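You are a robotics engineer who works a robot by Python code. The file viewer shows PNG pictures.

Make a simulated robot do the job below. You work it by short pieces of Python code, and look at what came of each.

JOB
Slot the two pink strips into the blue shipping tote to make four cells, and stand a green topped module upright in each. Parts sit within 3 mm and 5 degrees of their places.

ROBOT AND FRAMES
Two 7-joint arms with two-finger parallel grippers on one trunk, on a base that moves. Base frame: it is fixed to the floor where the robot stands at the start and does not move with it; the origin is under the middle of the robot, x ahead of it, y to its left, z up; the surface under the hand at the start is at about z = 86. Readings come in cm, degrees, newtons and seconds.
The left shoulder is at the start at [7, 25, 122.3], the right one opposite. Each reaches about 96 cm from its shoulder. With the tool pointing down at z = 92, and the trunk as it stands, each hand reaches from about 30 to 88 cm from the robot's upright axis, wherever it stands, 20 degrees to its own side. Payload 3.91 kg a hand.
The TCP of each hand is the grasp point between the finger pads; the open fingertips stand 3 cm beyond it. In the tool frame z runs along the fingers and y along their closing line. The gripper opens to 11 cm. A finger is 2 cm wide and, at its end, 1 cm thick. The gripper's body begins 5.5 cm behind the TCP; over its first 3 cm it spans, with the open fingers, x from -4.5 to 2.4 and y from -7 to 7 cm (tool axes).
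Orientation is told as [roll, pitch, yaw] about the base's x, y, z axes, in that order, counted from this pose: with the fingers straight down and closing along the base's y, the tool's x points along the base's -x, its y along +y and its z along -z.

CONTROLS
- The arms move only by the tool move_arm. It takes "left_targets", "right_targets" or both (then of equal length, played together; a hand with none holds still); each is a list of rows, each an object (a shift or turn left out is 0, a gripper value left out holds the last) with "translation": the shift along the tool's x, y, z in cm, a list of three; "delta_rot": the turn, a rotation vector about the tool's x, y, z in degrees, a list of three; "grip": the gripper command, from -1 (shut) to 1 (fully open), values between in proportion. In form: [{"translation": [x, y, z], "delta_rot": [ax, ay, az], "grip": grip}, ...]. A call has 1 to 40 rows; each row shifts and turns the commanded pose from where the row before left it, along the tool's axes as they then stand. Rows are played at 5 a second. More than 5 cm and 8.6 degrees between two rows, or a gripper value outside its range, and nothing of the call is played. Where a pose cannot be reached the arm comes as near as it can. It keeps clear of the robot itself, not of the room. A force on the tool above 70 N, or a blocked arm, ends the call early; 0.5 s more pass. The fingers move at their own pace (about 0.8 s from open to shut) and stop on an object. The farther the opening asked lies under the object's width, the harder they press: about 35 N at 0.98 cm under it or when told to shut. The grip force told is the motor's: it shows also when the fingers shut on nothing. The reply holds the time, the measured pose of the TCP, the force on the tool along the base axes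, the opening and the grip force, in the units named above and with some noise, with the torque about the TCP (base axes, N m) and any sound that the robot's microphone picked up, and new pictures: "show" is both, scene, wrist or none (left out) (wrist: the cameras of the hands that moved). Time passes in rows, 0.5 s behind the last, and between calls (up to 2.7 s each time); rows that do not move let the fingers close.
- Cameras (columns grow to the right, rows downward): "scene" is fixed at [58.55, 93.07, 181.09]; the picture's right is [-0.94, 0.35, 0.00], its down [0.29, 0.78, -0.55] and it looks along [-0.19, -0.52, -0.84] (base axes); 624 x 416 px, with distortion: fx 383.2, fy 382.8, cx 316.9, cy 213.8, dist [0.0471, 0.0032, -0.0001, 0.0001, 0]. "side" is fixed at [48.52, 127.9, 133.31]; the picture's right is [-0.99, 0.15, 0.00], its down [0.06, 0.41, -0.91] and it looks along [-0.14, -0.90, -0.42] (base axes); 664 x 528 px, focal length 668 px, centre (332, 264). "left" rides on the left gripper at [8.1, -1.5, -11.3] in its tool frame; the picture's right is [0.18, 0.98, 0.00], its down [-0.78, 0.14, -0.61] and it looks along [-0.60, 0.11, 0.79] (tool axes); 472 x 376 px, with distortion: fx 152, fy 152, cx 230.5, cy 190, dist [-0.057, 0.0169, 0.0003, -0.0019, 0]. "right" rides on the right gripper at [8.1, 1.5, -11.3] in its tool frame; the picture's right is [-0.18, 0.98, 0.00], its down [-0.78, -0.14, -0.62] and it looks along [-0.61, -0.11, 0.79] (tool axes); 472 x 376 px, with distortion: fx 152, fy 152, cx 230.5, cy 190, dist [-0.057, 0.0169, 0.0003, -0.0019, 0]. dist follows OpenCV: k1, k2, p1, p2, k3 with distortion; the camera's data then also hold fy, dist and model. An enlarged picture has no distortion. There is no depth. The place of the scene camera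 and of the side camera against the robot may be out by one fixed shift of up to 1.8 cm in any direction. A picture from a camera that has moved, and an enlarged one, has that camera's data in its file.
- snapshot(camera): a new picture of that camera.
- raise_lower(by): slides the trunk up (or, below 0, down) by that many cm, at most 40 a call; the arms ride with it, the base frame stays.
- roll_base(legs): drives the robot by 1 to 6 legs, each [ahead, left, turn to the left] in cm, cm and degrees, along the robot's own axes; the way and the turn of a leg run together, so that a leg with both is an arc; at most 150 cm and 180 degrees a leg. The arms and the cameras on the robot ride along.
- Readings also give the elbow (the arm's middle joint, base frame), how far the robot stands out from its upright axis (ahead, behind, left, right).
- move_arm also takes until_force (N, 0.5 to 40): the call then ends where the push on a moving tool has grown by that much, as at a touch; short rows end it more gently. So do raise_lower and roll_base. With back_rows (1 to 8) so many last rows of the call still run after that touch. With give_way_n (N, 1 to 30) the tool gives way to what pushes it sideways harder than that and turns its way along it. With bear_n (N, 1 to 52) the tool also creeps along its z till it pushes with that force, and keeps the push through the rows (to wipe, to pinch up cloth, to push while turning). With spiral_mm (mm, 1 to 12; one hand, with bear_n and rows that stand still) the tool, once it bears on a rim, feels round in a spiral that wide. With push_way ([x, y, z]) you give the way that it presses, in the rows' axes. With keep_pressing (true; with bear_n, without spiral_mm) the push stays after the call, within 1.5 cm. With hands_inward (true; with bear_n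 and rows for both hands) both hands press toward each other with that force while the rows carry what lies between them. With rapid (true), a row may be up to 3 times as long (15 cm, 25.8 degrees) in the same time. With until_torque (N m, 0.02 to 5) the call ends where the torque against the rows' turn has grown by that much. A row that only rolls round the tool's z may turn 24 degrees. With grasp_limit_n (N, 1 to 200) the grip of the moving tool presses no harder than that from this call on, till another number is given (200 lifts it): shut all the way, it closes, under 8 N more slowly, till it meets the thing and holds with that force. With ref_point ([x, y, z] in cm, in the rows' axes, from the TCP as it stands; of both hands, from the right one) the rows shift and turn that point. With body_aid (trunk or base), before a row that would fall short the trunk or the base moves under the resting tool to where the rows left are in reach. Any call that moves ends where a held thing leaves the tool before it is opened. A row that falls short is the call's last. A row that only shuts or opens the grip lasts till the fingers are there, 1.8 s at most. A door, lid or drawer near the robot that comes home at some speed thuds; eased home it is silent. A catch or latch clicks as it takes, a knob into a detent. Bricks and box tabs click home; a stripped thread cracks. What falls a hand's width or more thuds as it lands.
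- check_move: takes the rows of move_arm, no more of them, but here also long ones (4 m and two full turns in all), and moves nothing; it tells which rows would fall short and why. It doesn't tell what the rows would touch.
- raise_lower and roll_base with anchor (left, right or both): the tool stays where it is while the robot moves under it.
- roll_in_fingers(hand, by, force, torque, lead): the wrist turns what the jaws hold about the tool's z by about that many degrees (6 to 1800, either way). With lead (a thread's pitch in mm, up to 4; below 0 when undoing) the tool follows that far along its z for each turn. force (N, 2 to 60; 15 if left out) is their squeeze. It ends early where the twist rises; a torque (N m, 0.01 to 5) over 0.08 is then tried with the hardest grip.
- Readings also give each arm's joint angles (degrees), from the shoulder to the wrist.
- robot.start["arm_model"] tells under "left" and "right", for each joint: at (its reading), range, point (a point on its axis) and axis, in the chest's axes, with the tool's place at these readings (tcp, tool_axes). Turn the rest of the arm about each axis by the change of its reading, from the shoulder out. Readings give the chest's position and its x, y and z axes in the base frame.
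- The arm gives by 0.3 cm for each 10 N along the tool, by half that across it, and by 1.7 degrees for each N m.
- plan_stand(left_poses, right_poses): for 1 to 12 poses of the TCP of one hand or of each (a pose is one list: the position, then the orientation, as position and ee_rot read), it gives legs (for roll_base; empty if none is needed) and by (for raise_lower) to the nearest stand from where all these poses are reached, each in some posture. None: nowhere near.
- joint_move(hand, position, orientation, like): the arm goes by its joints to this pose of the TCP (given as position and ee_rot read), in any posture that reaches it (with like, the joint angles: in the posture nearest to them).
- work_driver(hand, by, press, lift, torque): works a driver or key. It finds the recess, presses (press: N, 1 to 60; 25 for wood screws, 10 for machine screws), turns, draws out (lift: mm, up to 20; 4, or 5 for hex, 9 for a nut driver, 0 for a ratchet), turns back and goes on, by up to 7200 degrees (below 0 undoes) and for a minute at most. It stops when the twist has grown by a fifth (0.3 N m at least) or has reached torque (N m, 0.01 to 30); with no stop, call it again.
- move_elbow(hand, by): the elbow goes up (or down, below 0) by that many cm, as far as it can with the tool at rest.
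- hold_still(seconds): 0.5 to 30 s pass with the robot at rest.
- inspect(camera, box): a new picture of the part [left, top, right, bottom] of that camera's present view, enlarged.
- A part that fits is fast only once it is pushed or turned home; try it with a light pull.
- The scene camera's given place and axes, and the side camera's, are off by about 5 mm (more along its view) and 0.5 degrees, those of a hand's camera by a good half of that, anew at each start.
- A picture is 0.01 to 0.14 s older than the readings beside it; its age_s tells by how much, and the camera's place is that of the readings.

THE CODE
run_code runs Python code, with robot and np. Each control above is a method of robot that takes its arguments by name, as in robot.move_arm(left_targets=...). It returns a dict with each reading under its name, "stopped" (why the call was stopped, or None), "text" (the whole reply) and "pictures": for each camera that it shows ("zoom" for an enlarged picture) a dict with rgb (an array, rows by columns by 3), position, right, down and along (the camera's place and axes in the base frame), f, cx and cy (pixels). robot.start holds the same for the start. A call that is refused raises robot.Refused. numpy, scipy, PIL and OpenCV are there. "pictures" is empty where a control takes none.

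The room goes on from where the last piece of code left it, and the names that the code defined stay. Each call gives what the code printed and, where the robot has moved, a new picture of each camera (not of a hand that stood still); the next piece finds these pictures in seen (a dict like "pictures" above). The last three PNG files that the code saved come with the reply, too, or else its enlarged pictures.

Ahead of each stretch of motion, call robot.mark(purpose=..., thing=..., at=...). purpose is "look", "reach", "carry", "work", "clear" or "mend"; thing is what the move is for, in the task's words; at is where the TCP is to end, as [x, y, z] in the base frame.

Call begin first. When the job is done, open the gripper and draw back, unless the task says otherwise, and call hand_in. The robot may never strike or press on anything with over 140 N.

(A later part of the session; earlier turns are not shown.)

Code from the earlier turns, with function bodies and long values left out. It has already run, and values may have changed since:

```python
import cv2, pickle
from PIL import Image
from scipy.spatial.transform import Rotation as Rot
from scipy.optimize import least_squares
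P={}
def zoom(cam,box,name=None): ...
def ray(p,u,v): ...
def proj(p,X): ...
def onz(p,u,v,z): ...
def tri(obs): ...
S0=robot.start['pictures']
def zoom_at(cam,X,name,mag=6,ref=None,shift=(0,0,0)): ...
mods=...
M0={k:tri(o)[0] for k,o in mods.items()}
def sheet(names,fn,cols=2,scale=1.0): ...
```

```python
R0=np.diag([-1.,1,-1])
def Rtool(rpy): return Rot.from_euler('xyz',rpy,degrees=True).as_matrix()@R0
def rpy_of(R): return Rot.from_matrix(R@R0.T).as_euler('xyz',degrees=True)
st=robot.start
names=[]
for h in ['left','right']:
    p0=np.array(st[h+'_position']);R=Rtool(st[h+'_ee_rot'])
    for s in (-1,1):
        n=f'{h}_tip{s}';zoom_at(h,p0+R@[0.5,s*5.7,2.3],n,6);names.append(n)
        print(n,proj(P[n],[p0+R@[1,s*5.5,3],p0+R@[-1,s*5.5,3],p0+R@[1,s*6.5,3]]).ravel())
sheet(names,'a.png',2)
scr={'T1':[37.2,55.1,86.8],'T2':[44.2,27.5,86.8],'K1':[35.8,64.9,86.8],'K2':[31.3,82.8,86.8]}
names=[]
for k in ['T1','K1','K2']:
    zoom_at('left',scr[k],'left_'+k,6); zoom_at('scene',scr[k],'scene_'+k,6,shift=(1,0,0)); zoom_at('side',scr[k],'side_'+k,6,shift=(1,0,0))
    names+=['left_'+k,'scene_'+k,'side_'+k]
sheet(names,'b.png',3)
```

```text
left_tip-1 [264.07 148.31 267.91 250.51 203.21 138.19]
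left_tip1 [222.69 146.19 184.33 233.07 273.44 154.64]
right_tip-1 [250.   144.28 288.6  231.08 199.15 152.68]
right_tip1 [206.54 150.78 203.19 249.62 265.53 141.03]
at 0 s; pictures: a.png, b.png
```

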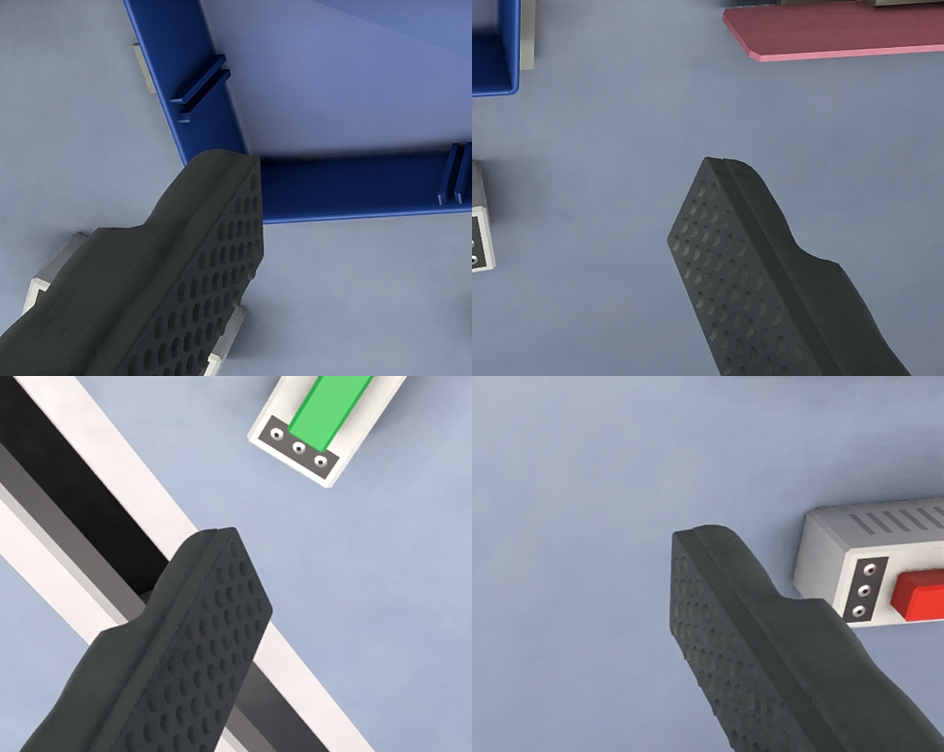

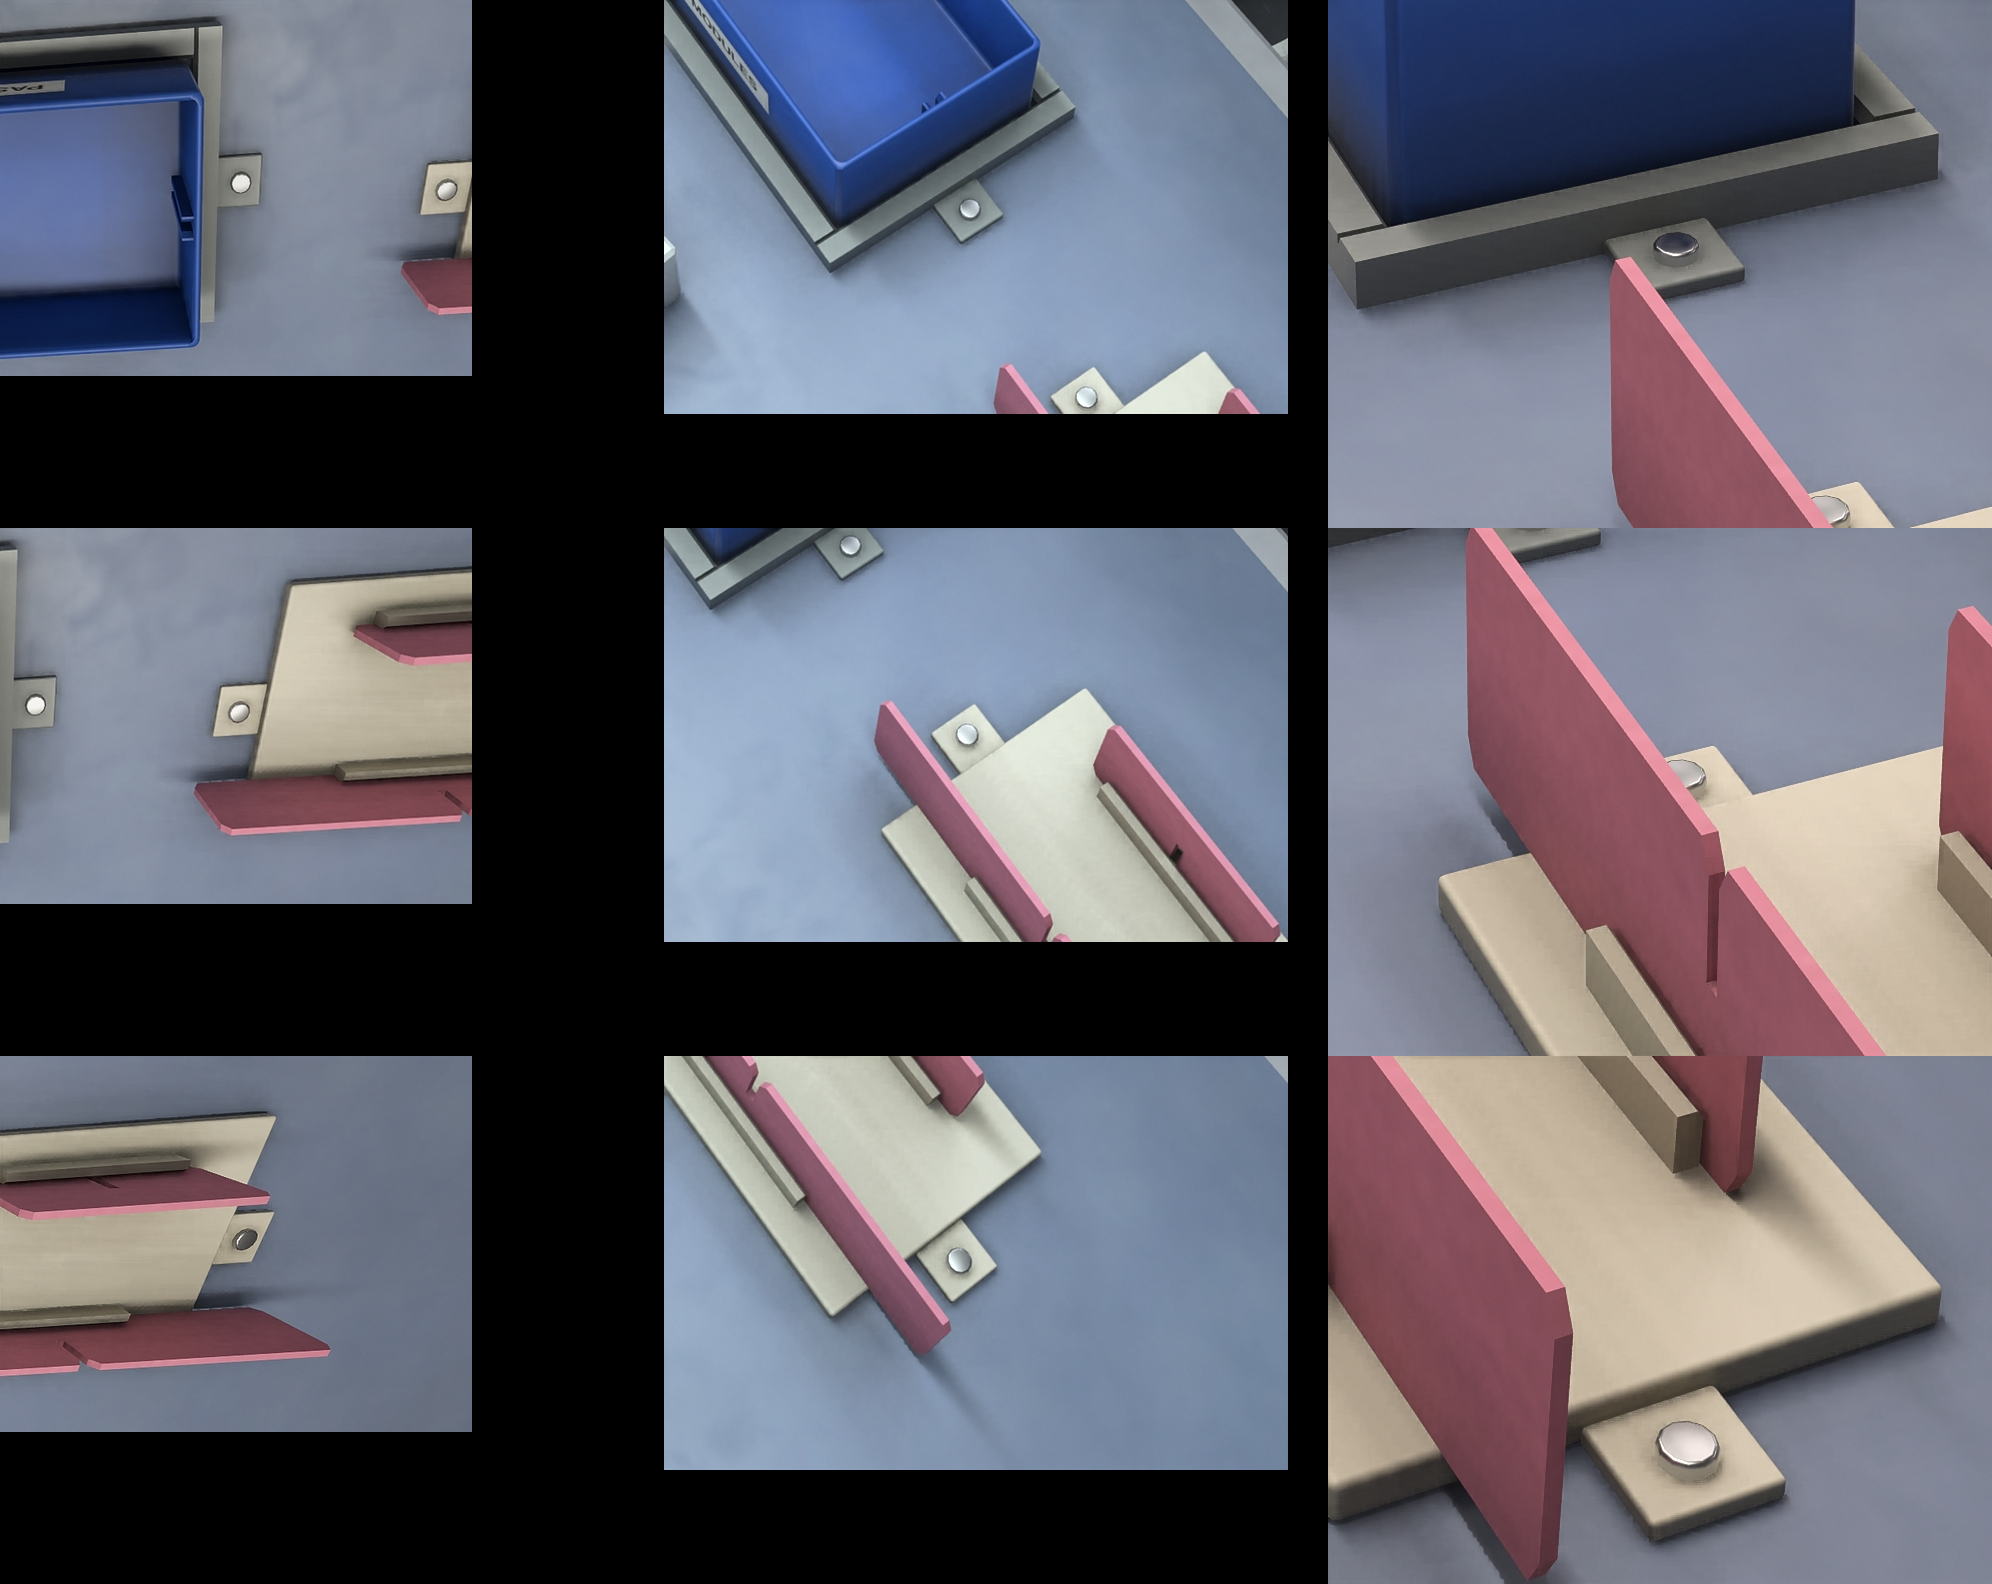

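```python
def camof(n): return n.split('_')[0]
CAL={c:np.zeros(6) for c in ['scene','side','left','right']}
def corr(p,cam,cal=None):
    c=(cal or CAL)[cam]
    Rc=np.stack([p['right'],p['down'],p['along']],1)
    U,_,Vt=np.linalg.svd(Rc);Rc=U@Vt
    q=dict(p)
    if cam in('scene','side'): q['position']=np.array(p['position'])+c[:3]
    else: q['position']=np.array(p['position'])+Rc@c[:3]
    Rn=Rc@Rot.from_rotvec(np.radians(c[3:])).as_matrix()
    q['right'],q['down'],q['along']=Rn.T
    return q
def C(n): return corr(P[n],camof(n))
def pj(q,X):
    X=np.atleast_2d(X)-q['position'];z=X@q['along']
    return np.stack([q['cx']+q['f']*(X@q['right'])/z,q['cy']+q.get('fy',q['f'])*(X@q['down'])/z],1)
for n in ['left_T1','left_K1','left_K2','left_tote','right_G1','right_G2']: print(n,P[n]['position'],P[n]['along'].tolist(),P[n].get('fy'))
raw={'scene':(624,414,{'G1':[(233,191),(246,179),(345,238),(358,224),(370,211)],'G2':[(863,232),(877,243),(891,254),(966,156),(980,166),(994,176)],'G3':[(1516,154),(1543,259),(1564,255),(1585,251)],'G4':[(293,551),(338,552),(270,679),(294,679),(317,680)],'R1':[(911,689),(935,684),(960,678),(944,545)],'R2':[(1479,575),(1499,560),(1518,545),(1585,693),(1605,677),(1625,661)]}),
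'side':(664,528,{'G1':[(233,207),(376,252),(403,243),(429,235)],'G2':[(877,240),(893,249),(910,258),(1102,202),(1119,211)],'G3':[(1626,266),(1665,265),(1704,265),(1708,176)],'G4':[(232,795),(271,799),(310,803),(429,697)],'R1':[(894,801),(940,799),(987,798),(1065,676)],'R2':[(1554,670),(1673,819),(1724,804),(1774,790)]}),
'right':(472,376,{'G1':[(240,138),(257,150),(275,162),(179,238),(195,249),(212,259)],'G2':[(617,153),(634,133),(652,114),(718,298),(735,283),(752,267)],'G3':[(1041,50),(1041,6),(1236,30)],'G4':[(1565,165),(1555,189),(1545,212),(1695,198),(1683,221),(1670,243)],'R1':[(163,566),(159,582),(155,597),(284,556),(277,572)],'R2':[(738,624),(735,649),(731,674)]}),
'left':(472,376,{'G1':[(1185,509),(1209,524),(1233,540)],'G2':[(1553,491),(1571,483),(1589,475),(1701,633),(1718,627),(1736,621)],'G3':[(119,878),(321,936),(326,963),(330,989)],'R2':[(634,936),(639,952),(644,968),(772,913),(775,930),(778,946)]})}
MOBS=[];MI={}
for k in M0:
    pts=np.array([onz(P['scene_'+k],u%624,v%414,M0[k][2]-1.6) for u,v in raw['scene'][2][k]])[:,:2]
    best=None
    for yaw in np.arange(0,180,1.):
        c_,s_=np.cos(np.radians(yaw)),np.sin(np.radians(yaw))
        m=np.array([M0[k][:2]+i*3.5*np.array([c_,s_])+j*1.1*np.array([-s_,c_]) for i in(-1,1) for j in(-1,0,1)])
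        e=np.linalg.norm(pts[:,None]-m[None],axis=2).min(1).sum()
        if best is None or e<best[0]:best=(e,yaw)
    MI[k]=[M0[k][0],M0[k][1],best[1]]
    c_,s_=np.cos(np.radians(best[1])),np.sin(np.radians(best[1]))
    idx=[(i,j) for i in(-1,1) for j in(-1,0,1)]
    m=np.array([i*3.5*np.array([c_,s_])+j*1.1*np.array([-s_,c_]) for i,j in idx])
    for cam,(w,h,d) in raw.items():
        if k not in d: continue
        z=M0[k][2]-1.6 if cam in('scene','side') else 91.3
        q=np.array([onz(P[cam+'_'+k],u%w,v%h,z) for u,v in d[k]])[:,:2]
        off0=M0[k][:2]-([0,0] if cam in('scene','side') else [1.5,0.5])
        b2=None
        for dx in np.arange(-1.2,1.21,.1):
            for dy in np.arange(-1.2,1.21,.1):
                D=np.linalg.norm(q[:,None]-(m+off0+[dx,dy])[None],axis=2);e=D.min(1).sum()
                if b2 is None or e<b2[0]:b2=(e,dx,dy,D.argmin(1))
        print(k,cam,best[1],np.array(b2[:3]),b2[3])
        for (u,v),ii in zip(d[k],b2[3]): MOBS.append((cam+'_'+k,k,idx[ii],u%w,v%h))
```

```text
left_T1 [ 25.74  45.64 129.6 ] [0.6042, 0.1087, -0.7895] None
left_K1 [ 25.74  45.64 129.6 ] [0.6042, 0.1087, -0.7895] None
left_K2 [ 25.74  45.64 129.6 ] [0.6042, 0.1087, -0.7895] None
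left_tote [ 25.74  45.64 129.6 ] [0.6042, 0.1087, -0.7895] None
right_G1 [ 48.03   8.23 128.34] [0.6048, -0.1102, -0.7887] None
right_G2 [ 48.03   8.23 128.34] [0.6048, -0.1102, -0.7887] None
G1 scene 130.0 [0.9 0.1 0. ] [0 1 3 4 5]
G1 side 130.0 [ 0.62 -0.3   0.  ] [0 3 4 5]
G1 right 130.0 [ 1.45  0.6  -0.8 ] [5 4 3 2 1 0]
G1 left 130.0 [ 0.14 -0.2  -0.1 ] [5 4 3]
G2 scene 28.0 [0.78 0.3  0.1 ] [3 4 5 0 1 2]
G2 side 28.0 [ 0.89 -0.1   0.3 ] [3 4 5 1 2]
G2 right 28.0 [ 1.06  0.4  -0.6 ] [0 1 2 3 4 5]
G2 left 28.0 [1.09 0.1  0.  ] [0 1 2 3 4 5]
G3 scene 78.0 [0.92 0.1  0.1 ] [0 3 4 5]
G3 side 78.0 [ 0.89 -0.6   0.2 ] [3 4 5 1]
G3 right 78.0 [ 0.62  0.8  -0.8 ] [0 1 4]
G3 left 78.0 [ 0.86 -0.3   0.  ] [1 5 4 3]
G4 scene 64.0 [1.48 0.1  0.  ] [0 2 3 4 5]
G4 side 64.0 [ 0.89 -0.3   0.3 ] [3 4 5 1]
G4 right 64.0 [ 1.87  0.5  -0.6 ] [2 1 0 5 4 3]
R1 scene 83.0 [0.62 0.1  0.1 ] [3 4 5 2]
R1 side 83.0 [ 0.76  0.   -0.2 ] [3 4 5 2]
R1 right 83.0 [ 1.   0.6 -0.3] [2 1 0 5 4]
R2 scene 110.0 [1.22 0.2  0.  ] [0 1 2 3 4 5]
R2 side 110.0 [ 0.72 -0.3  -0.1 ] [0 3 4 5]
R2 right 110.0 [ 0.17  0.6  -0.2 ] [2 1 0]
R2 left 110.0 [1.22 0.   0.5 ] [2 1 0 5 4 3]
at 0 s; pictures: none, as the robot has not moved
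```

```python
def fix(n,u,new):
    for i,o in enumerate(MOBS):
        if o[0]==n and o[3]==u: MOBS[i]=(o[0],o[1],new,o[3],o[4])
fix('side_G3',1708%664,(-1,1));fix('side_G4',429,(-1,1));fix('right_G3',1236%472,(1,-1));fix('left_G3',119,(-1,1))
FP={'T1':[('left_T1',241,183),('scene_T1',306,208),('side_T1',348,244)],
'K1':[('left_K1',239,184),('scene_K1',303,206),('side_K1',354,246)],
'K2':[('left_K2',246,183),('scene_K2',296,204),('side_K2',360,388)],
'L1':[('left_K1',233,304),('scene_K1',224,175),('side_T1',296,259)],
'L2':[('left_K2',329,297),('scene_K2',280,268),('side_K2',228,233)],
'N1':[('left_K1',461,290),('side_K1',382,305),('scene_K1',382,386)],
'N2':[('left_K2',100,310),('side_K1',410,341),('scene_K2',103,29)],
'S1':[('left_K1',414,133),('scene_K1',452,199),('side_K1',638,80)],
'S2':[('left_K2',268,144),('scene_K2',315,18),('side_rack',483,234)],
}
HP={h:(np.array(st[h+'_position']),Rtool(st[h+'_ee_rot'])) for h in('left','right')}
# hand marks: (picture, handpose key, function of geometry -> tool point, u, v, sigma px)
HOBS=[]
def tipf(sx,sy): return lambda g:[sx*g['tx'],sy*g['ty'],g['tz']]
def scrf(sx,sy=1): return lambda g:[sx*g['sx'],sy*g['sy'],g['sz']]
for n,h,sy,a_,b_ in [('left_tip-1','left',-1,(260,157),(264,254)),('left_tip1','left',1,(234,156),(195,241)),('right_tip-1','right',-1,(235,151),(273,235)),('right_tip1','right',1,(200,155),(198,254))]:
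    HOBS+= [(n,h,tipf(1,sy),*a_,2),(n,h,tipf(-1,sy),*b_,2)]
for n,h,a_,b_ in [('side_lf','left',(308,122),(357,121.5)),('side_rf','right',(280,151.5),(318,151)),('scene_lf','left',(303.5,244),(334,235.5)),('scene_rf','right',(298,217.5),(326,212))]:
    HOBS+=[(n,h,scrf(-1),*a_,1.5),(n,h,scrf(1),*b_,1.5)]
HOBS+=[('side_lf','left',tipf(-1,-1),205,363,2.5),('side_rf','right',tipf(1,-1),379,358,2.5)]
G0={'tx':(1,.1),'ty':(5.5,.1),'tz':(2.95,.05),'sx':(.55,.5),'sy':(7.3,2),'sz':(-4.8,2),'ma':(3.5,1),'mb':(1.1,1),'mz':(91.5,5)}
def BA(verbose=True):
    global CAL,GEO,MOD,PT
    cams=list(CAL);gk=list(G0);mk=list(MI);fk=list(FP)
    def unpack(x):
        i=0;cal={}
        for c in cams: cal[c]=x[i:i+6];i+=6
        g={k:x[i+j] for j,k in enumerate(gk)};i+=len(gk)
        m={}
        for k in mk:m[k]=x[i:i+3];i+=3
        f={}
        for k in fk:f[k]=x[i:i+3];i+=3
        return cal,g,m,f
    x0=np.concatenate([CAL[c] for c in cams]+[[G0[k][0] for k in gk]]+[MI[k] for k in mk]+[tri([(C(n),u,v) for n,u,v in FP[k]])[0] for k in fk])
    used=set([o[0] for o in MOBS]+[o[0] for o in HOBS]+[o[0] for k in FP for o in FP[k]])
    def res(x,lab=None):
        cal,g,m,f=unpack(x);Q={n:corr(P[n],camof(n),cal) for n in used};r=[]
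        for n,k,(i,j),u,v in MOBS:
            c_,s_=np.cos(np.radians(m[k][2])),np.sin(np.radians(m[k][2]))
            X=[m[k][0]+i*g['ma']*c_-j*g['mb']*s_,m[k][1]+i*g['ma']*s_+j*g['mb']*c_,g['mz']]
            r.append((pj(Q[n],X)[0]-[u,v])/1.2)
            if lab is not None:lab.append((n,i,j,r[-1]))
        for k in fk:
            for n,u,v in FP[k]:
                r.append((pj(Q[n],f[k])[0]-[u,v])/1.2)
                if lab is not None:lab.append((n,k,r[-1]))
        for n,h,fn,u,v,s in HOBS:
            r.append((pj(Q[n],HP[h][0]+HP[h][1]@np.array(fn(g)))[0]-[u,v])/s)
            if lab is not None:lab.append((n,h,r[-1]))
        for c in('left','right'): r+= [cal[c][:3]/0.2,cal[c][3:]/0.25]
        r+=[(cal['scene'][:3]+cal['side'][:3])/2/1.3,(cal['scene'][:3]-cal['side'][:3])/0.7,cal['scene'][3:]/.45,cal['side'][3:]/.45]
        r.append([(g[k]-G0[k][0])/G0[k][1] for k in gk])
        return np.concatenate(r)
    s=least_squares(res,x0,loss='soft_l1',f_scale=2)
    CAL,GEO,MOD,PT=unpack(s.x)
    sd=unpack(np.sqrt(np.diag(np.linalg.inv(s.jac.T@s.jac))))
    lab=[];r=res(s.x,lab)
    if verbose:
        print('rms',np.sqrt((r**2).mean()))
        for l in lab:
            if np.linalg.norm(l[-1])>1.8:print('big',l)
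        for c in cams:print(c,CAL[c],sd[0][c])
        print({k:round(float(v),3) for k,v in GEO.items()})
        for k in mk:print(k,MOD[k],sd[2][k])
        for k in fk:print(k,PT[k],sd[3][k])
BA()
```

```text
rms 0.3792647024571268
scene [-1.05  0.08  0.78 -0.23  0.23 -0.36] [0.13 0.12 0.17 0.08 0.08 0.05]
side [-1.1  -0.62 -0.75 -0.2  -0.08 -0.13] [0.1  0.14 0.1  0.03 0.05 0.04]
left [-0.06 -0.22  0.11 -0.34 -0.03 -0.19] [0.02 0.04 0.07 0.08 0.05 0.06]
right [ 0.16 -0.03 -0.02  0.06  0.14 -0.13] [0.03 0.04 0.08 0.09 0.08 0.06]
{'tx': 0.978, 'ty': 5.584, 'tz': 2.938, 'sx': 0.552, 'sy': 7.114, 'sz': -4.883, 'ma': 3.704, 'mb': 1.102, 'mz': 90.989}
G1 [ 60.75  -3.23 132.7 ] [0.04 0.05 0.26]
G2 [49.07  6.21 28.32] [0.03 0.04 0.22]
G3 [39.21 16.4  83.81] [0.03 0.04 0.18]
G4 [57.75 26.24 68.37] [0.03 0.03 0.21]
R1 [71.45 31.46 85.43] [0.05 0.04 0.24]
R2 [ 54.03  50.77 112.18] [0.04 0.04 0.17]
T1 [36.96 55.26 86.62] [0.04 0.06 0.09]
K1 [35.49 65.04 86.6 ] [0.04 0.07 0.09]
K2 [30.99 82.89 86.59] [0.06 0.09 0.09]
L1 [39.28 64.48 92.27] [0.04 0.07 0.08]
L2 [34.04 85.28 92.28] [0.05 0.09 0.08]
N1 [36.78 74.36 92.26] [0.05 0.08 0.08]
N2 [36.51 75.3  92.21] [0.05 0.08 0.08]
S1 [31.02 68.53 92.25] [0.04 0.07 0.08]
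S2 [28.71 77.72 92.24] [0.05 0.09 0.09]
at 0 s; pictures: none, as the robot has not moved
```

```python
for k in 'ABCD': print(k,*tri([(C(n),u,v) for n,u,v in {'A':[('side_tote',108,91),('scene_tote',165,102)],
'B':[('side_tote',322,57),('scene_tote',284,38),('left_tote',33,149)],
'C':[('side_tote',522,254),('scene_tote',461,251),('left_tote',385,121)],
'D':[('side_tote',266,306),('scene_tote',335,331),('left_tote',383,278)]}[k]]))
def zat(cam,X,name,mag=6,ref=None):
    return zoom_at(cam,X,name,mag,corr(ref or S0[cam],cam))
zat('side',[43,31,90.5],'side_ta');zat('side',[39,50,91.5],'side_tb',5.3)
zat('scene',[42.3,34,90.5],'scene_ta');zat('scene',[38.8,48,90.5],'scene_tb')
zat('left',[42.3,34,91],'left_ta');zat('left',[39,47.5,91],'left_tb')
sheet(['side_ta','side_tb'],'a.png');sheet(['scene_ta','scene_tb'],'b.png');sheet(['left_ta','left_tb'],'c.png',2)
```

```text
A [48.32 32.03 92.41] [0.02 0.02]
B [38.06 29.41 92.45] [0.05 0.06 0.02]
C [32.39 51.39 92.62] [0.08 0.08 0.11]
D [42.78 54.12 92.62] [0.04 0.07 0.04]
at 0 s; pictures: a.png, b.png, c.png
```

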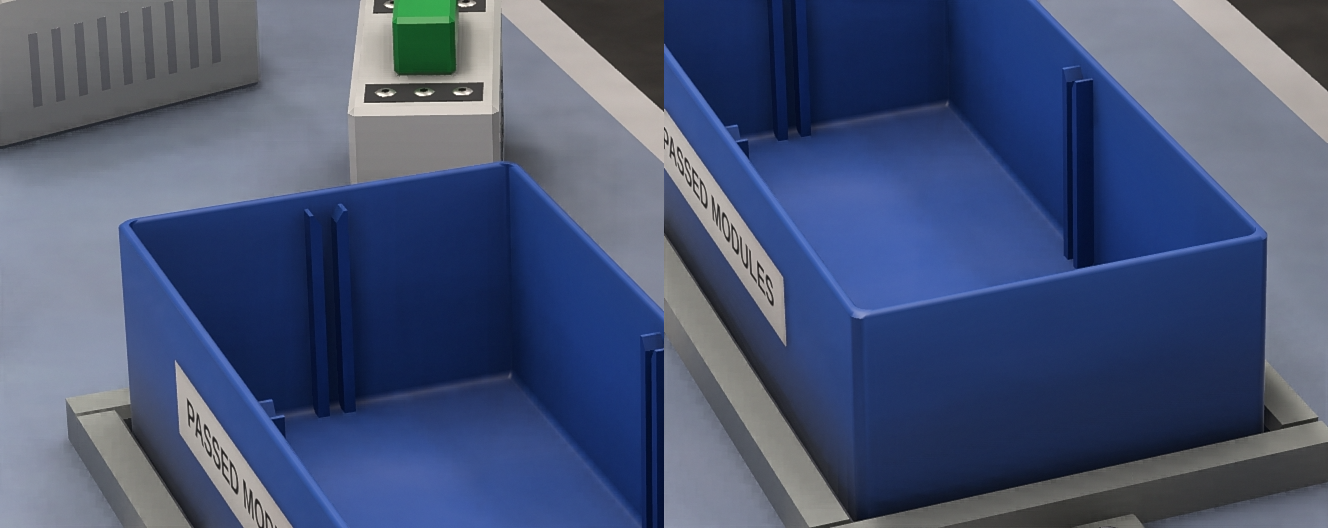

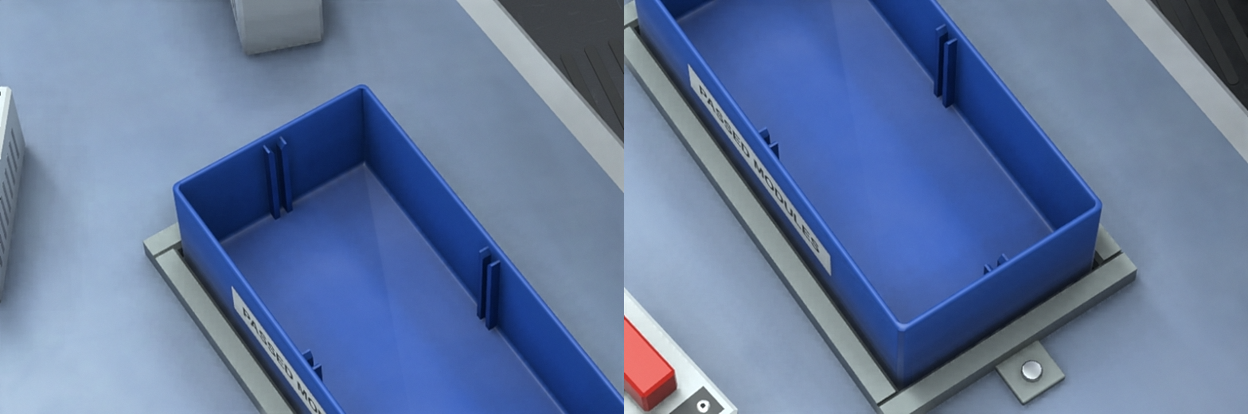

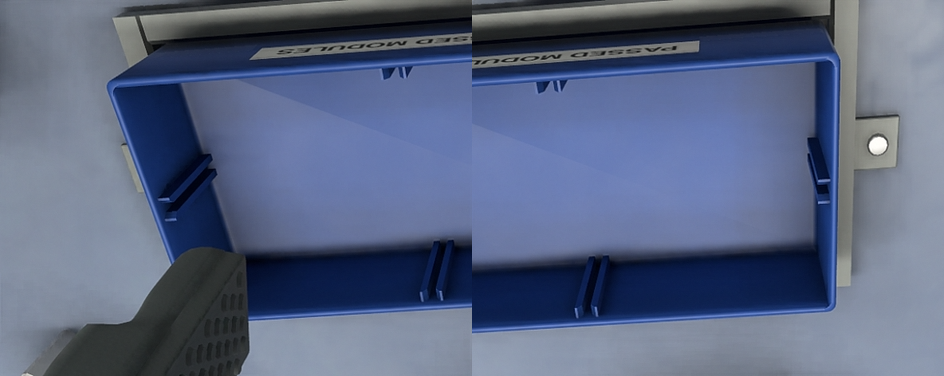

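```python
def T3(o): return tri([(C(n),u,v) for n,u,v in o])
tp={'A':[('side_ta',128,222),('scene_ta',177,187)],'B':[('side_ta',508,163),('scene_ta',362,87),('left_ta',112,84)],
'C':[('side_tb',597,234),('scene_tb',474,206),('left_tb',364,58)],'D':[('side_tb',194,314),('scene_tb',278,327),('left_tb',361,308)],
'e1a':[('side_ta',308,209),('scene_ta',267,151),('left_ta',176,220)],'e1b':[('side_ta',347,207),('scene_ta',286,143),('left_ta',170,199)],
'e2a':[('scene_tb',360,264),('left_tb',346,203)],'e2b':[('scene_tb',380,254),('left_tb',346,180)],
's1a':[('side_tb',399,68),('scene_tb',312,30)],'s1b':[('side_tb',411,81),('scene_tb',322,43)],
's2a':[('side_ta',273,400),('scene_tb',144,128),('left_tb',103,308)],'s2b':[('side_ta',284,414),('scene_tb',154,143),('left_tb',125,307)],
'floorB':[('side_ta',511,374),('scene_ta',364,162)]}
TP={k:T3(o) for k,o in tp.items()}
cen=np.mean([TP[k][0] for k in 'ABCD'],0)
d=(TP['C'][0]+TP['D'][0]-TP['A'][0]-TP['B'][0]);ang=np.degrees(np.arctan2(d[1],d[0]))-90
print(cen,ang)
def Rz(a): return Rot.from_euler('z',a,degrees=True).as_matrix()
for k,(X,e) in TP.items(): print(k,X,Rz(ang).T@(X-[cen[0],cen[1],0]),e)
Lc=(PT['L1']+PT['L2'])/2;d=PT['L2']-PT['L1'];La=np.degrees(np.arctan2(d[1],d[0]))-90;print('long',Lc,La,np.linalg.norm(d))
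Sc=(PT['S1']+PT['S2'])/2;d=PT['S2']-PT['S1'];Sa=np.degrees(np.arctan2(d[1],d[0]))-90;print('short',Sc,Sa,np.linalg.norm(d), Rz(La).T@(Sc-Lc))
d=PT['K2']-PT['K1'];print('rack',np.degrees(np.arctan2(d[1],d[0]))-90,Rz(La).T@((PT['K1']+PT['K2'])/2-Lc))
def onplane(p,u,v,X0,n):
    o,d=ray(p,u,v);return o+d*((X0-o)@n)/(d@n)
n=Rz(La)[:,0]
for nm,u,v in [('side_K2',219,235),('side_K2',227,282),('side_K2',211,505),('side_K2',202,523),('side_K1',141,209),('side_K1',147,241),('side_K1',379,455),('side_K1',389,468),('side_K1',381,348),('side_K1',375,307)]:
    print(nm,u,v,Rz(La).T@(onplane(C(nm),u,v,Lc+0.15*n,n)-[Lc[0],Lc[1],0]))
print('thick',onz(C('side_K2'),219,235,92.27)-onz(C('side_K2'),238,231,92.27))
def overlay(p,segs,color=(255,255,0),scale=2):
    im=cv2.resize(np.ascontiguousarray(p['rgb']),None,fx=scale,fy=scale,interpolation=cv2.INTER_CUBIC)
    for a,b in segs:
        if min((np.array(a)-p['position'])@p['along'],(np.array(b)-p['position'])@p['along'])<1: continue
        q=(proj(p,np.linspace(a,b,8))+0.5)*scale-0.5
        if np.abs(q).max()>2e4: continue
        cv2.polylines(im,[np.round(q*16).astype(np.int32)],False,color,1,cv2.LINE_AA,4)
    return im
def boxsegs(c,R,lo,hi):
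    V=[np.array(c)+R@np.array([x,y,z]) for x in(lo[0],hi[0]) for y in(lo[1],hi[1]) for z in(lo[2],hi[2])]
    return [(V[i],V[j]) for i in range(8) for j in range(i) if bin(i^j).count('1')==1]
def modsegs(m,z0=85.9):
    c=[m[0],m[1],z0];R=Rz(m[2])
    return boxsegs(c,R,[-4.5,-2.1,0],[4.5,2.1,5])+boxsegs(c,R,[-2.3,-.9,5],[2.3,.9,6.7])
sheet([overlay(C(n),modsegs(MOD[n[-2:]]),scale=1) for n in['side_G2','side_G4','scene_G2','scene_G4']],'a.png')
```

```text
[40.38 41.79 92.54] 14.13823885859233
A [48.16 32.22 92.57] [  5.21 -11.18  92.57] [0.01 0.01]
B [38.09 29.58 92.5 ] [ -5.21 -11.28  92.5 ] [0.05 0.02 0.07]
C [32.57 51.38 92.54] [-5.23 11.21 92.54] [0.01 0.02 0.02]
D [42.7  53.96 92.55] [ 5.23 11.24 92.55] [0.04 0.05 0.03]
e1a [43.51 31.52 92.32] [  0.52 -10.72  92.32] [0.04 0.03 0.07]
e1b [42.53 31.36 92.29] [ -0.46 -10.63  92.29] [0.01 0.02 0.01]
e2a [38.25 52.17 92.2 ] [ 0.47 10.59 92.2 ] [0.01 0.01]
e2b [37.28 51.96 92.16] [-0.52 10.62 92.16] [0.04 0.04]
s1a [36.   40.18 92.19] [-4.64 -0.49 92.19] [0. 0.]
s1b [35.79 40.97 92.15] [-4.65  0.33 92.15] [0.02 0.02]
s2a [44.98 42.45 92.16] [ 4.62 -0.48 92.16] [0.01 0.06 0.05]
s2b [44.77 43.4  92.23] [ 4.65  0.5  92.23] [0.02 0.01 0.01]
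floorB [38.21 29.77 86.45] [ -5.04 -11.12  86.45] [0.01 0.01]
long [36.66 74.88 92.28] 14.146730558840972 21.44301817055011
short [29.87 73.12 92.24] 14.127382160453095 9.474546981062034 [-7.02 -0.04 -0.03]
rack 14.14490827824956 [-3.54 -0.05 -5.68]
side_K2 219 235 [ 0.15 10.74 92.32]
side_K2 227 282 [ 0.15 11.04 91.71]
side_K2 211 505 [ 0.15 11.02 87.45]
side_K2 202 523 [ 0.15 10.8  86.89]
side_K1 141 209 [  0.15 -11.    87.33]
side_K1 147 241 [  0.15 -10.7   86.79]
side_K1 379 455 [ 0.15 -0.2  89.48]
side_K1 389 468 [ 0.15  0.19 89.5 ]
side_K1 381 348 [ 0.15 -0.21 91.66]
side_K1 375 307 [ 0.15 -0.47 92.3 ]
thick [0.29 0.04 0.  ]
at 0 s; pictures: a.png
```

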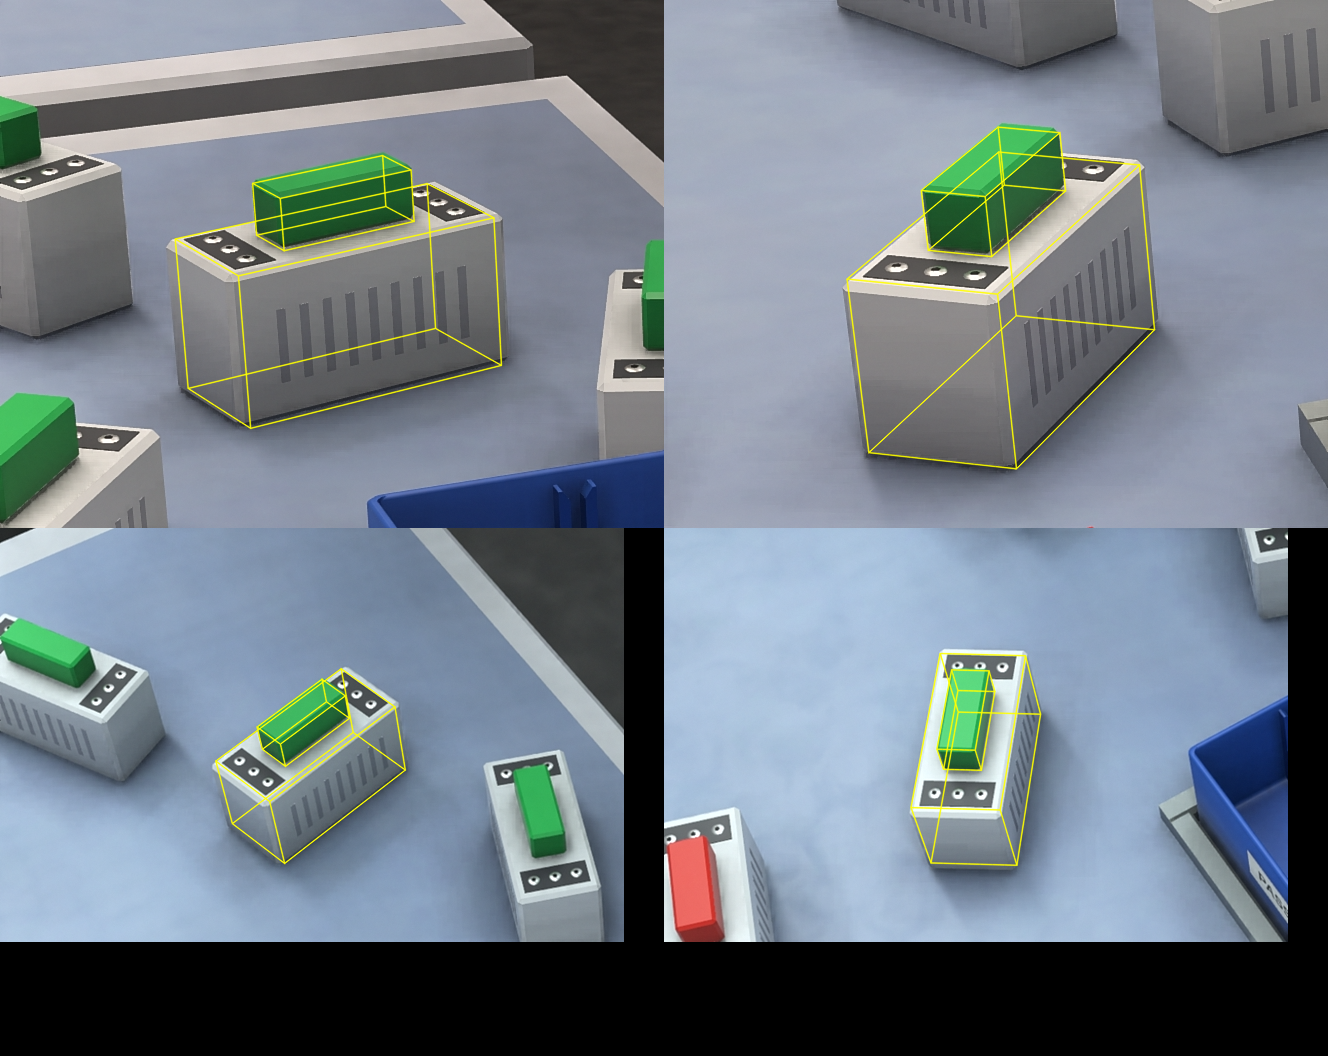

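```python
from scipy.spatial.transform import Slerp
TC=np.array([40.38,41.77,0]);TA=14.14
def tote(x,y,z): return TC+Rz(TA)@np.array([x,y,z])
LAST=dict(st)
def pose(h,r=None):
    r=r or LAST
    return np.array(r[h+'_position'],float),Rtool(r[h+'_ee_rot'])
def g_of(gap): return float(np.clip(gap/5.5-1,-1,1))
GR={'left':1.0,'right':1.0}
def rounded(pts,rad):
    pts=[np.array(p,float) for p in pts];out=[pts[0]]
    for i in range(1,len(pts)-1):
        a,b,c=pts[i-1],pts[i],pts[i+1]
        rr=rad[i-1] if hasattr(rad,'__len__') else rad
        r1,r2=rr if hasattr(rr,'__len__') else (rr,rr)
        la,lc=np.linalg.norm(a-b),np.linalg.norm(c-b)
        p=b+(a-b)/la*min(r1,la*(1 if i==1 else .5));q=b+(c-b)/lc*min(r2,lc*(1 if i==len(pts)-2 else .5))
        out+=[(1-t)**2*p+2*t*(1-t)*b+t*t*q for t in np.linspace(0,1,20)]
    out.append(pts[-1]);out=np.array(out)
    s=np.r_[0,np.cumsum(np.linalg.norm(np.diff(out,axis=0),axis=1))]
    return out,s
def plan(p0,Ra,pts,Rb,g0,g1=None,rad=6,rot=(0,0),gr=(0,0),vmax=4.2,wmax=7.8,acc=1.3,vend=0.5):
    """rot/gr: cm of path at start and at end in which there is no turning / grip change"""
    out,s=rounded([p0]+list(pts),rad);L=s[-1]
    ang=np.degrees(Rot.from_matrix(Ra.T@Rb).magnitude());sl=Slerp([0,1],Rot.from_matrix([Ra,Rb]))
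    ss=np.linspace(0,L,600)
    def frac(x,w):
        t=np.clip((x-w[0])/max(L-w[0]-w[1],1e-6),0,1);return 0.6*t+0.4*(3*t*t-2*t**3)
    dw=np.abs(np.gradient(frac(ss,rot)*ang,ss))
    v=np.minimum(vmax,wmax/np.maximum(dw,1e-9));v[0]=min(v[0],vend);v[-1]=min(v[-1],vend);ds=ss[1]
    for i in range(1,600):v[i]=min(v[i],np.sqrt(v[i-1]**2+2*acc*ds))
    for i in range(598,-1,-1):v[i]=min(v[i],np.sqrt(v[i+1]**2+2*acc*ds))
    t=np.r_[0,np.cumsum(ds/((v[1:]+v[:-1])/2))];n=max(1,int(np.ceil(t[-1])))
    sk=np.interp(np.arange(1,n+1)*t[-1]/n,t,ss)
    g1=g0 if g1 is None else g1
    return [(np.array([np.interp(x,s,out[:,i]) for i in range(3)]),sl(float(np.clip(frac(x,rot),0,1))).as_matrix(),g0+(g1-g0)*float(frac(x,gr))) for x in sk]
def torows(p0,R_,poses):
    rows=[]
    for p,R,g in poses:
        rows.append({'translation':(R_.T@(p-p0)).tolist(),'delta_rot':np.degrees(Rot.from_matrix(R_.T@R).as_rotvec()).tolist(),'grip':float(np.clip(g,-1,1))})
        p0,R_=p,R
    return rows
def Ry(yaw): return Rtool([0,0,yaw])
def report(r,h):
    print('t',r['time'],'stopped',r['stopped'],'| pos',r[h+'_position'],'rot',r[h+'_ee_rot'],'F',r[h+'_contact_force'],'M',r[h+'_moment'],'gap',r[h+'_finger_gap'],'gf',r[h+'_grip_force'])
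    for l in r['text'].split('\n'):
        if any(w in l.lower() for w in('sound','click','thud','mean','short','heard')):print('   ',l)
def run(h,poses,start=None,**kw):
    global LAST
    p0,R_=start or pose(h)
    r=robot.move_arm(**{h+'_targets':torows(p0,R_,poses)},**kw);LAST=r;GR[h]=poses[-1][2];report(r,h);return r
def chk(h,wps):
    p0,R_=pose(h)
    r=robot.check_move(**{h+'_targets':torows(p0,R_,[(np.array(p,float),Ry(y),0) for p,y in wps])});print(r['text'])
Y=TA-90
chk('left',[([36.66,74.88,98.5],Y),([36.66,74.88,92.6],Y),([36.66,74.88,101],Y),(tote(0,0,101),Y),(tote(0,0,92),Y),(tote(0,0,99),Y),([30.3,71.3,99],Y),([30.3,71.3,92.6],Y),([30.3,71.3,101],Y),(tote(1.9,0,101),TA),(tote(1.9,0,92),TA),(tote(1.9,0,101),TA),([30,68,108],TA)])
Y2=TA+90
w=[]
for k,c_ in [('G2',(2.6,5.6)),('G1',(-2.6,5.6))]:
    m=MOD[k];w+=[([m[0],m[1],100],m[2]),([m[0],m[1],94.1],m[2]),([m[0],m[1],104],m[2]),(tote(*c_,104),Y2),(tote(*c_,94.5),Y2),(tote(*c_,102),Y2)]
chk('right',w)
w=[]
for k,c_ in [('G4',(2.6,-5.6)),('G3',(-2.6,-5.6))]:
    m=MOD[k];w+=[([m[0],m[1],100],m[2]),([m[0],m[1],94.1],m[2]),([m[0],m[1],104],m[2]),(tote(*c_,104),Y2),(tote(*c_,94.5),Y2),(tote(*c_,102),Y2)]
chk('right',w)
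```

```text
every row is in reach
right hand would fall short: row 4, 5, 6, 7, 10, 11, 12 (row 4: joint 2 at its end (1 is at the shoulder); short by 18.3 cm and 32.0 degrees; no clear posture reaches the last pose from here; it does with the base 0.0 cm ahead and 20.0 to the left; with body_aid the robot looks for a place from which the rows are in reach)
right hand would fall short: row 4, 5, 6, 7, 10, 11, 12 (row 4: joint 2 at its end (1 is at the shoulder); short by 14.7 cm and 31.0 degrees; no clear posture reaches the last pose from here; it does with the base 0.0 cm ahead and 10.0 to the left; it does with the tool turned by [29.0, 7.0, 0.0] degrees about the base axes; with body_aid the robot looks for a place from which the rows are in reach)
at 0 s; pictures: scene, side
```

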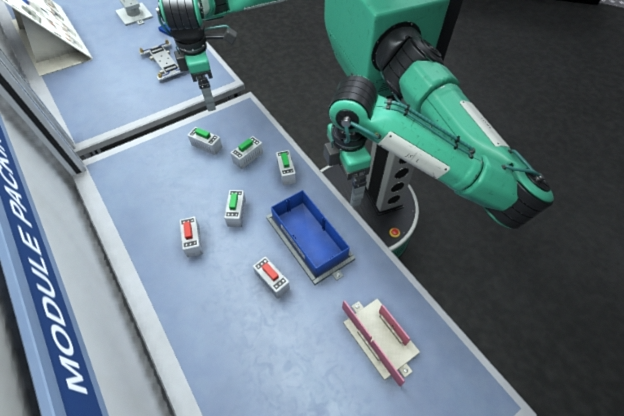

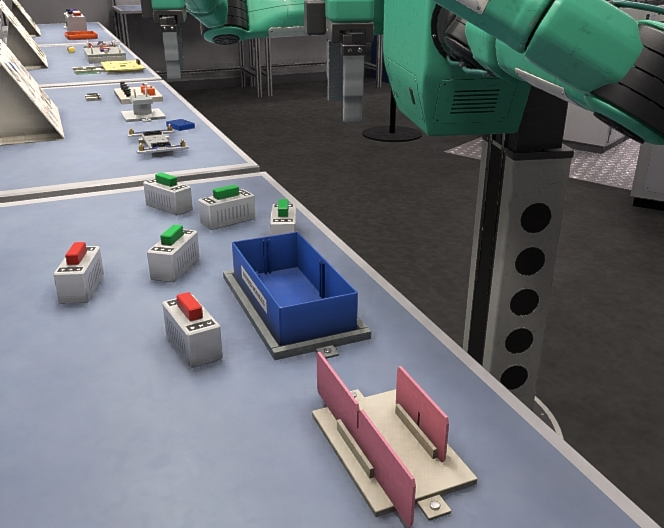

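```python
def chk2(wps,rp):
    p0,R_=pose('left');q0,Q_=pose('right')
    r=robot.check_move(left_targets=torows(p0,R_,[(np.array(p,float),Ry(y),0) for p,y in wps]),right_targets=torows(q0,Q_,[(np.array(rp,float),Q_,1)]*len(wps)));print(r['text'])
for k,y,yt,c_ in [('G1',-47.3,Y,(2.6,5.6)),('G2',-151.7,Y,(-2.6,5.6)),('G2',28.3,Y,(-2.6,5.6)),('G2',28.3,Y2,(-2.6,5.6)),('G3',-96.2,Y,(-2.6,-5.6)),('G4',-111.6,Y,(2.6,-5.6)),('G3',83.8,Y2,(-2.6,-5.6)),('G4',68.4,Y2,(2.6,-5.6))]:
    m=MOD[k];print(k,y,yt,end=': ')
    chk2([(tote(1.9,0,101),TA),([m[0],m[1],100],y),([m[0],m[1],94.1],y),([m[0],m[1],104],y),(tote(*c_,104),yt),(tote(*c_,94.5),yt)],[45,-35,115])
```

```text
G1 -47.3 -75.86: left hand would fall short: row 2, 3, 4, 5 (row 2: joint 1, 2 at its end (1 is at the shoulder); short by 19.7 cm and 24.0 degrees; another posture of the arm reaches the last pose; with body_aid the robot looks for a place from which the rows are in reach)
G2 -151.7 -75.86: left hand would fall short: row 2, 3, 4, 5 (row 2: joint 1, 2 at its end (1 is at the shoulder); short by 7.1 cm and 32.0 degrees; another posture of the arm reaches the last pose; with body_aid the robot looks for a place from which the rows are in reach)
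G2 28.3 -75.86: left hand would fall short: row 2, 3, 4, 5 (row 2: joint 1, 2 at its end (1 is at the shoulder); short by 7.0 cm and 3.0 degrees; another posture of the arm reaches the last pose; with body_aid the robot looks for a place from which the rows are in reach)
G2 28.3 104.14: left hand would fall short: row 2, 3, 4, 5 (row 2: joint 1, 2 at its end (1 is at the shoulder); short by 7.0 cm and 3.0 degrees; another posture of the arm reaches the last pose; with body_aid the robot looks for a place from which the rows are in reach)
G3 -96.2 -75.86: every row is in reach
G4 -111.6 -75.86: every row is in reach
G3 83.8 104.14: left hand would fall short: row 3 (row 3: joint 2, 7 at its end (1 is at the shoulder); short by 3.1 cm and 1.0 degrees; another posture of the arm reaches the last pose; with body_aid the robot looks for a place from which the rows are in reach)
G4 68.4 104.14: every row is in reach
at 0 s; pictures: scene, side
```

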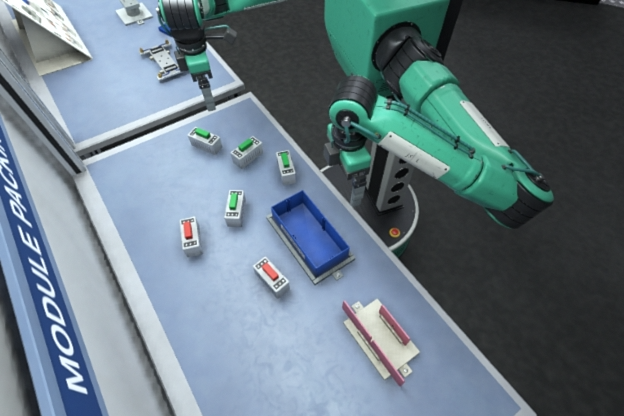

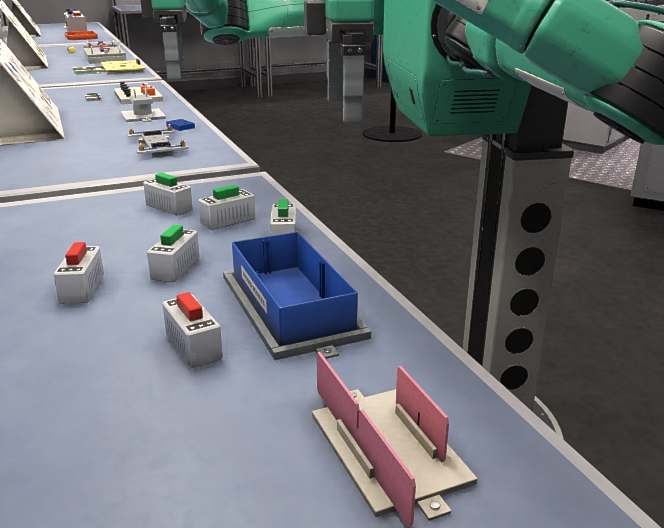

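```python
def ps(p,y): return [float(p[0]),float(p[1]),float(p[2]),0,0,float(y)]
def mp(k,z,y): return ps([MOD[k][0],MOD[k][1],z],y)
Ls=[ps([36.66,74.88,92.6],Y),ps([30.3,71.3,92.6],Y),ps(tote(0,0,92),Y),ps(tote(1.9,0,92),TA),ps(tote(0,0,102),Y)]
Lm=[mp('G1',94.1,-47.3),mp('G1',103,-47.3),mp('G2',94.1,-151.7),mp('G2',103,-151.7),mp('G3',94.1,-96.2),mp('G4',94.1,-111.6)]
print(robot.plan_stand(left_poses=Ls+Lm)['text'])
Rm=[mp('G1',94.1,132.7),mp('G2',94.1,28.3),ps(tote(2.6,-5.6,94.5),Y2),ps(tote(-2.6,-5.6,94.5),Y2),ps(tote(-2.6,-5.6,103),Y2)]
print(robot.plan_stand(left_poses=Ls,right_poses=Rm)['text'])
Rm2=Rm+[ps(tote(2.6,5.6,94.5),Y2),ps(tote(-2.6,5.6,94.5),Y2),ps(tote(-2.6,5.6,103),Y2),mp('G3',94.1,83.8),mp('G4',94.1,68.4)]
print(robot.plan_stand(left_poses=Ls,right_poses=Rm2)['text'])
AM=robot.start['arm_model']
def fk(h,q,chest=None):
    m=AM[h];R=np.eye(3);t=np.zeros(3);pts=[]
    for i in range(7):
        p=np.array(m['point'][i]);pts.append(R@p+t)
        Ri=Rot.from_rotvec(np.radians(q[i]-m['at'][i])*np.array(m['axis'][i])).as_matrix()
        t=t+R@(p-Ri@p);R=R@Ri
    cp,cR=chest or (np.array(LAST['chest position']),np.array(LAST['chest axes']).T)
    return cp+cR@(R@m['tcp']+t),cR@R@np.array(m['tool_axes']).T,np.array([cp+cR@p for p in pts])
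print(fk('left',st['left_joint angles'])[:2])
def iks(h,p,R,chest=None,N=25,seed=0):
    rg=np.array(AM[h]['range']);rng=np.random.default_rng(seed);out=[]
    for _ in range(N):
        def f(q):
            a,b,_=fk(h,q,chest);return np.r_[a-p,20*Rot.from_matrix(b.T@R).as_rotvec()]
        s=least_squares(f,rng.uniform(rg[:,0],rg[:,1]),bounds=(rg[:,0],rg[:,1]),max_nfev=40)
        if s.cost<0.01:out.append(s.x)
    return out
for k,y in [('G1',-47.3),('G2',-151.7)]:
    print(k)
    for q in sorted(iks('left',np.array([*MOD[k][:2],96]),Ry(y),N=14),key=lambda q:q[0]): print(q.round(0),fk('left',q)[2][3])
```

```text
legs: [[7.5, 7.5, 0.0]]
by: 10.0
legs: [[0.0, 15.0, 0.0]]
by: 0.0
legs: [[0.0, 22.5, 0.0]]
by: 0.0
(array([ 33.46,  46.79, 118.6 ]), array([[-1.,  0.,  0.],
       [ 0.,  1.,  0.],
       [-0.,  0., -1.]]))
G1
[  64.    7.  -64.   81.   60. -106.   16.] [ 43.35  28.12 105.66]
[  68.    9.  -70.   81.   65. -102.   19.] [ 44.29  29.27 108.15]
[  86.   11.  -95.   81.  -93.   83. -157.] [ 46.63  30.74 119.46]
[ 88.  11. -98.  81.  89. -81.  23.] [ 46.72  30.59 120.67]
[ 103.    6. -120.   81.  -71.   64. -159.] [ 46.28  27.23 130.36]
G2
[  57.   24.  -64.  112.   65. -110.  -76.] [ 38.92  39.74 103.  ]
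[  67.   27.  -75.  112. -107.  101.  108.] [ 40.88  41.8  108.89]
[ 122.    9. -140.  112.  -67.   42.  105.] [ 41.57  30.37 142.08]
at 0 s; pictures: scene, side
```

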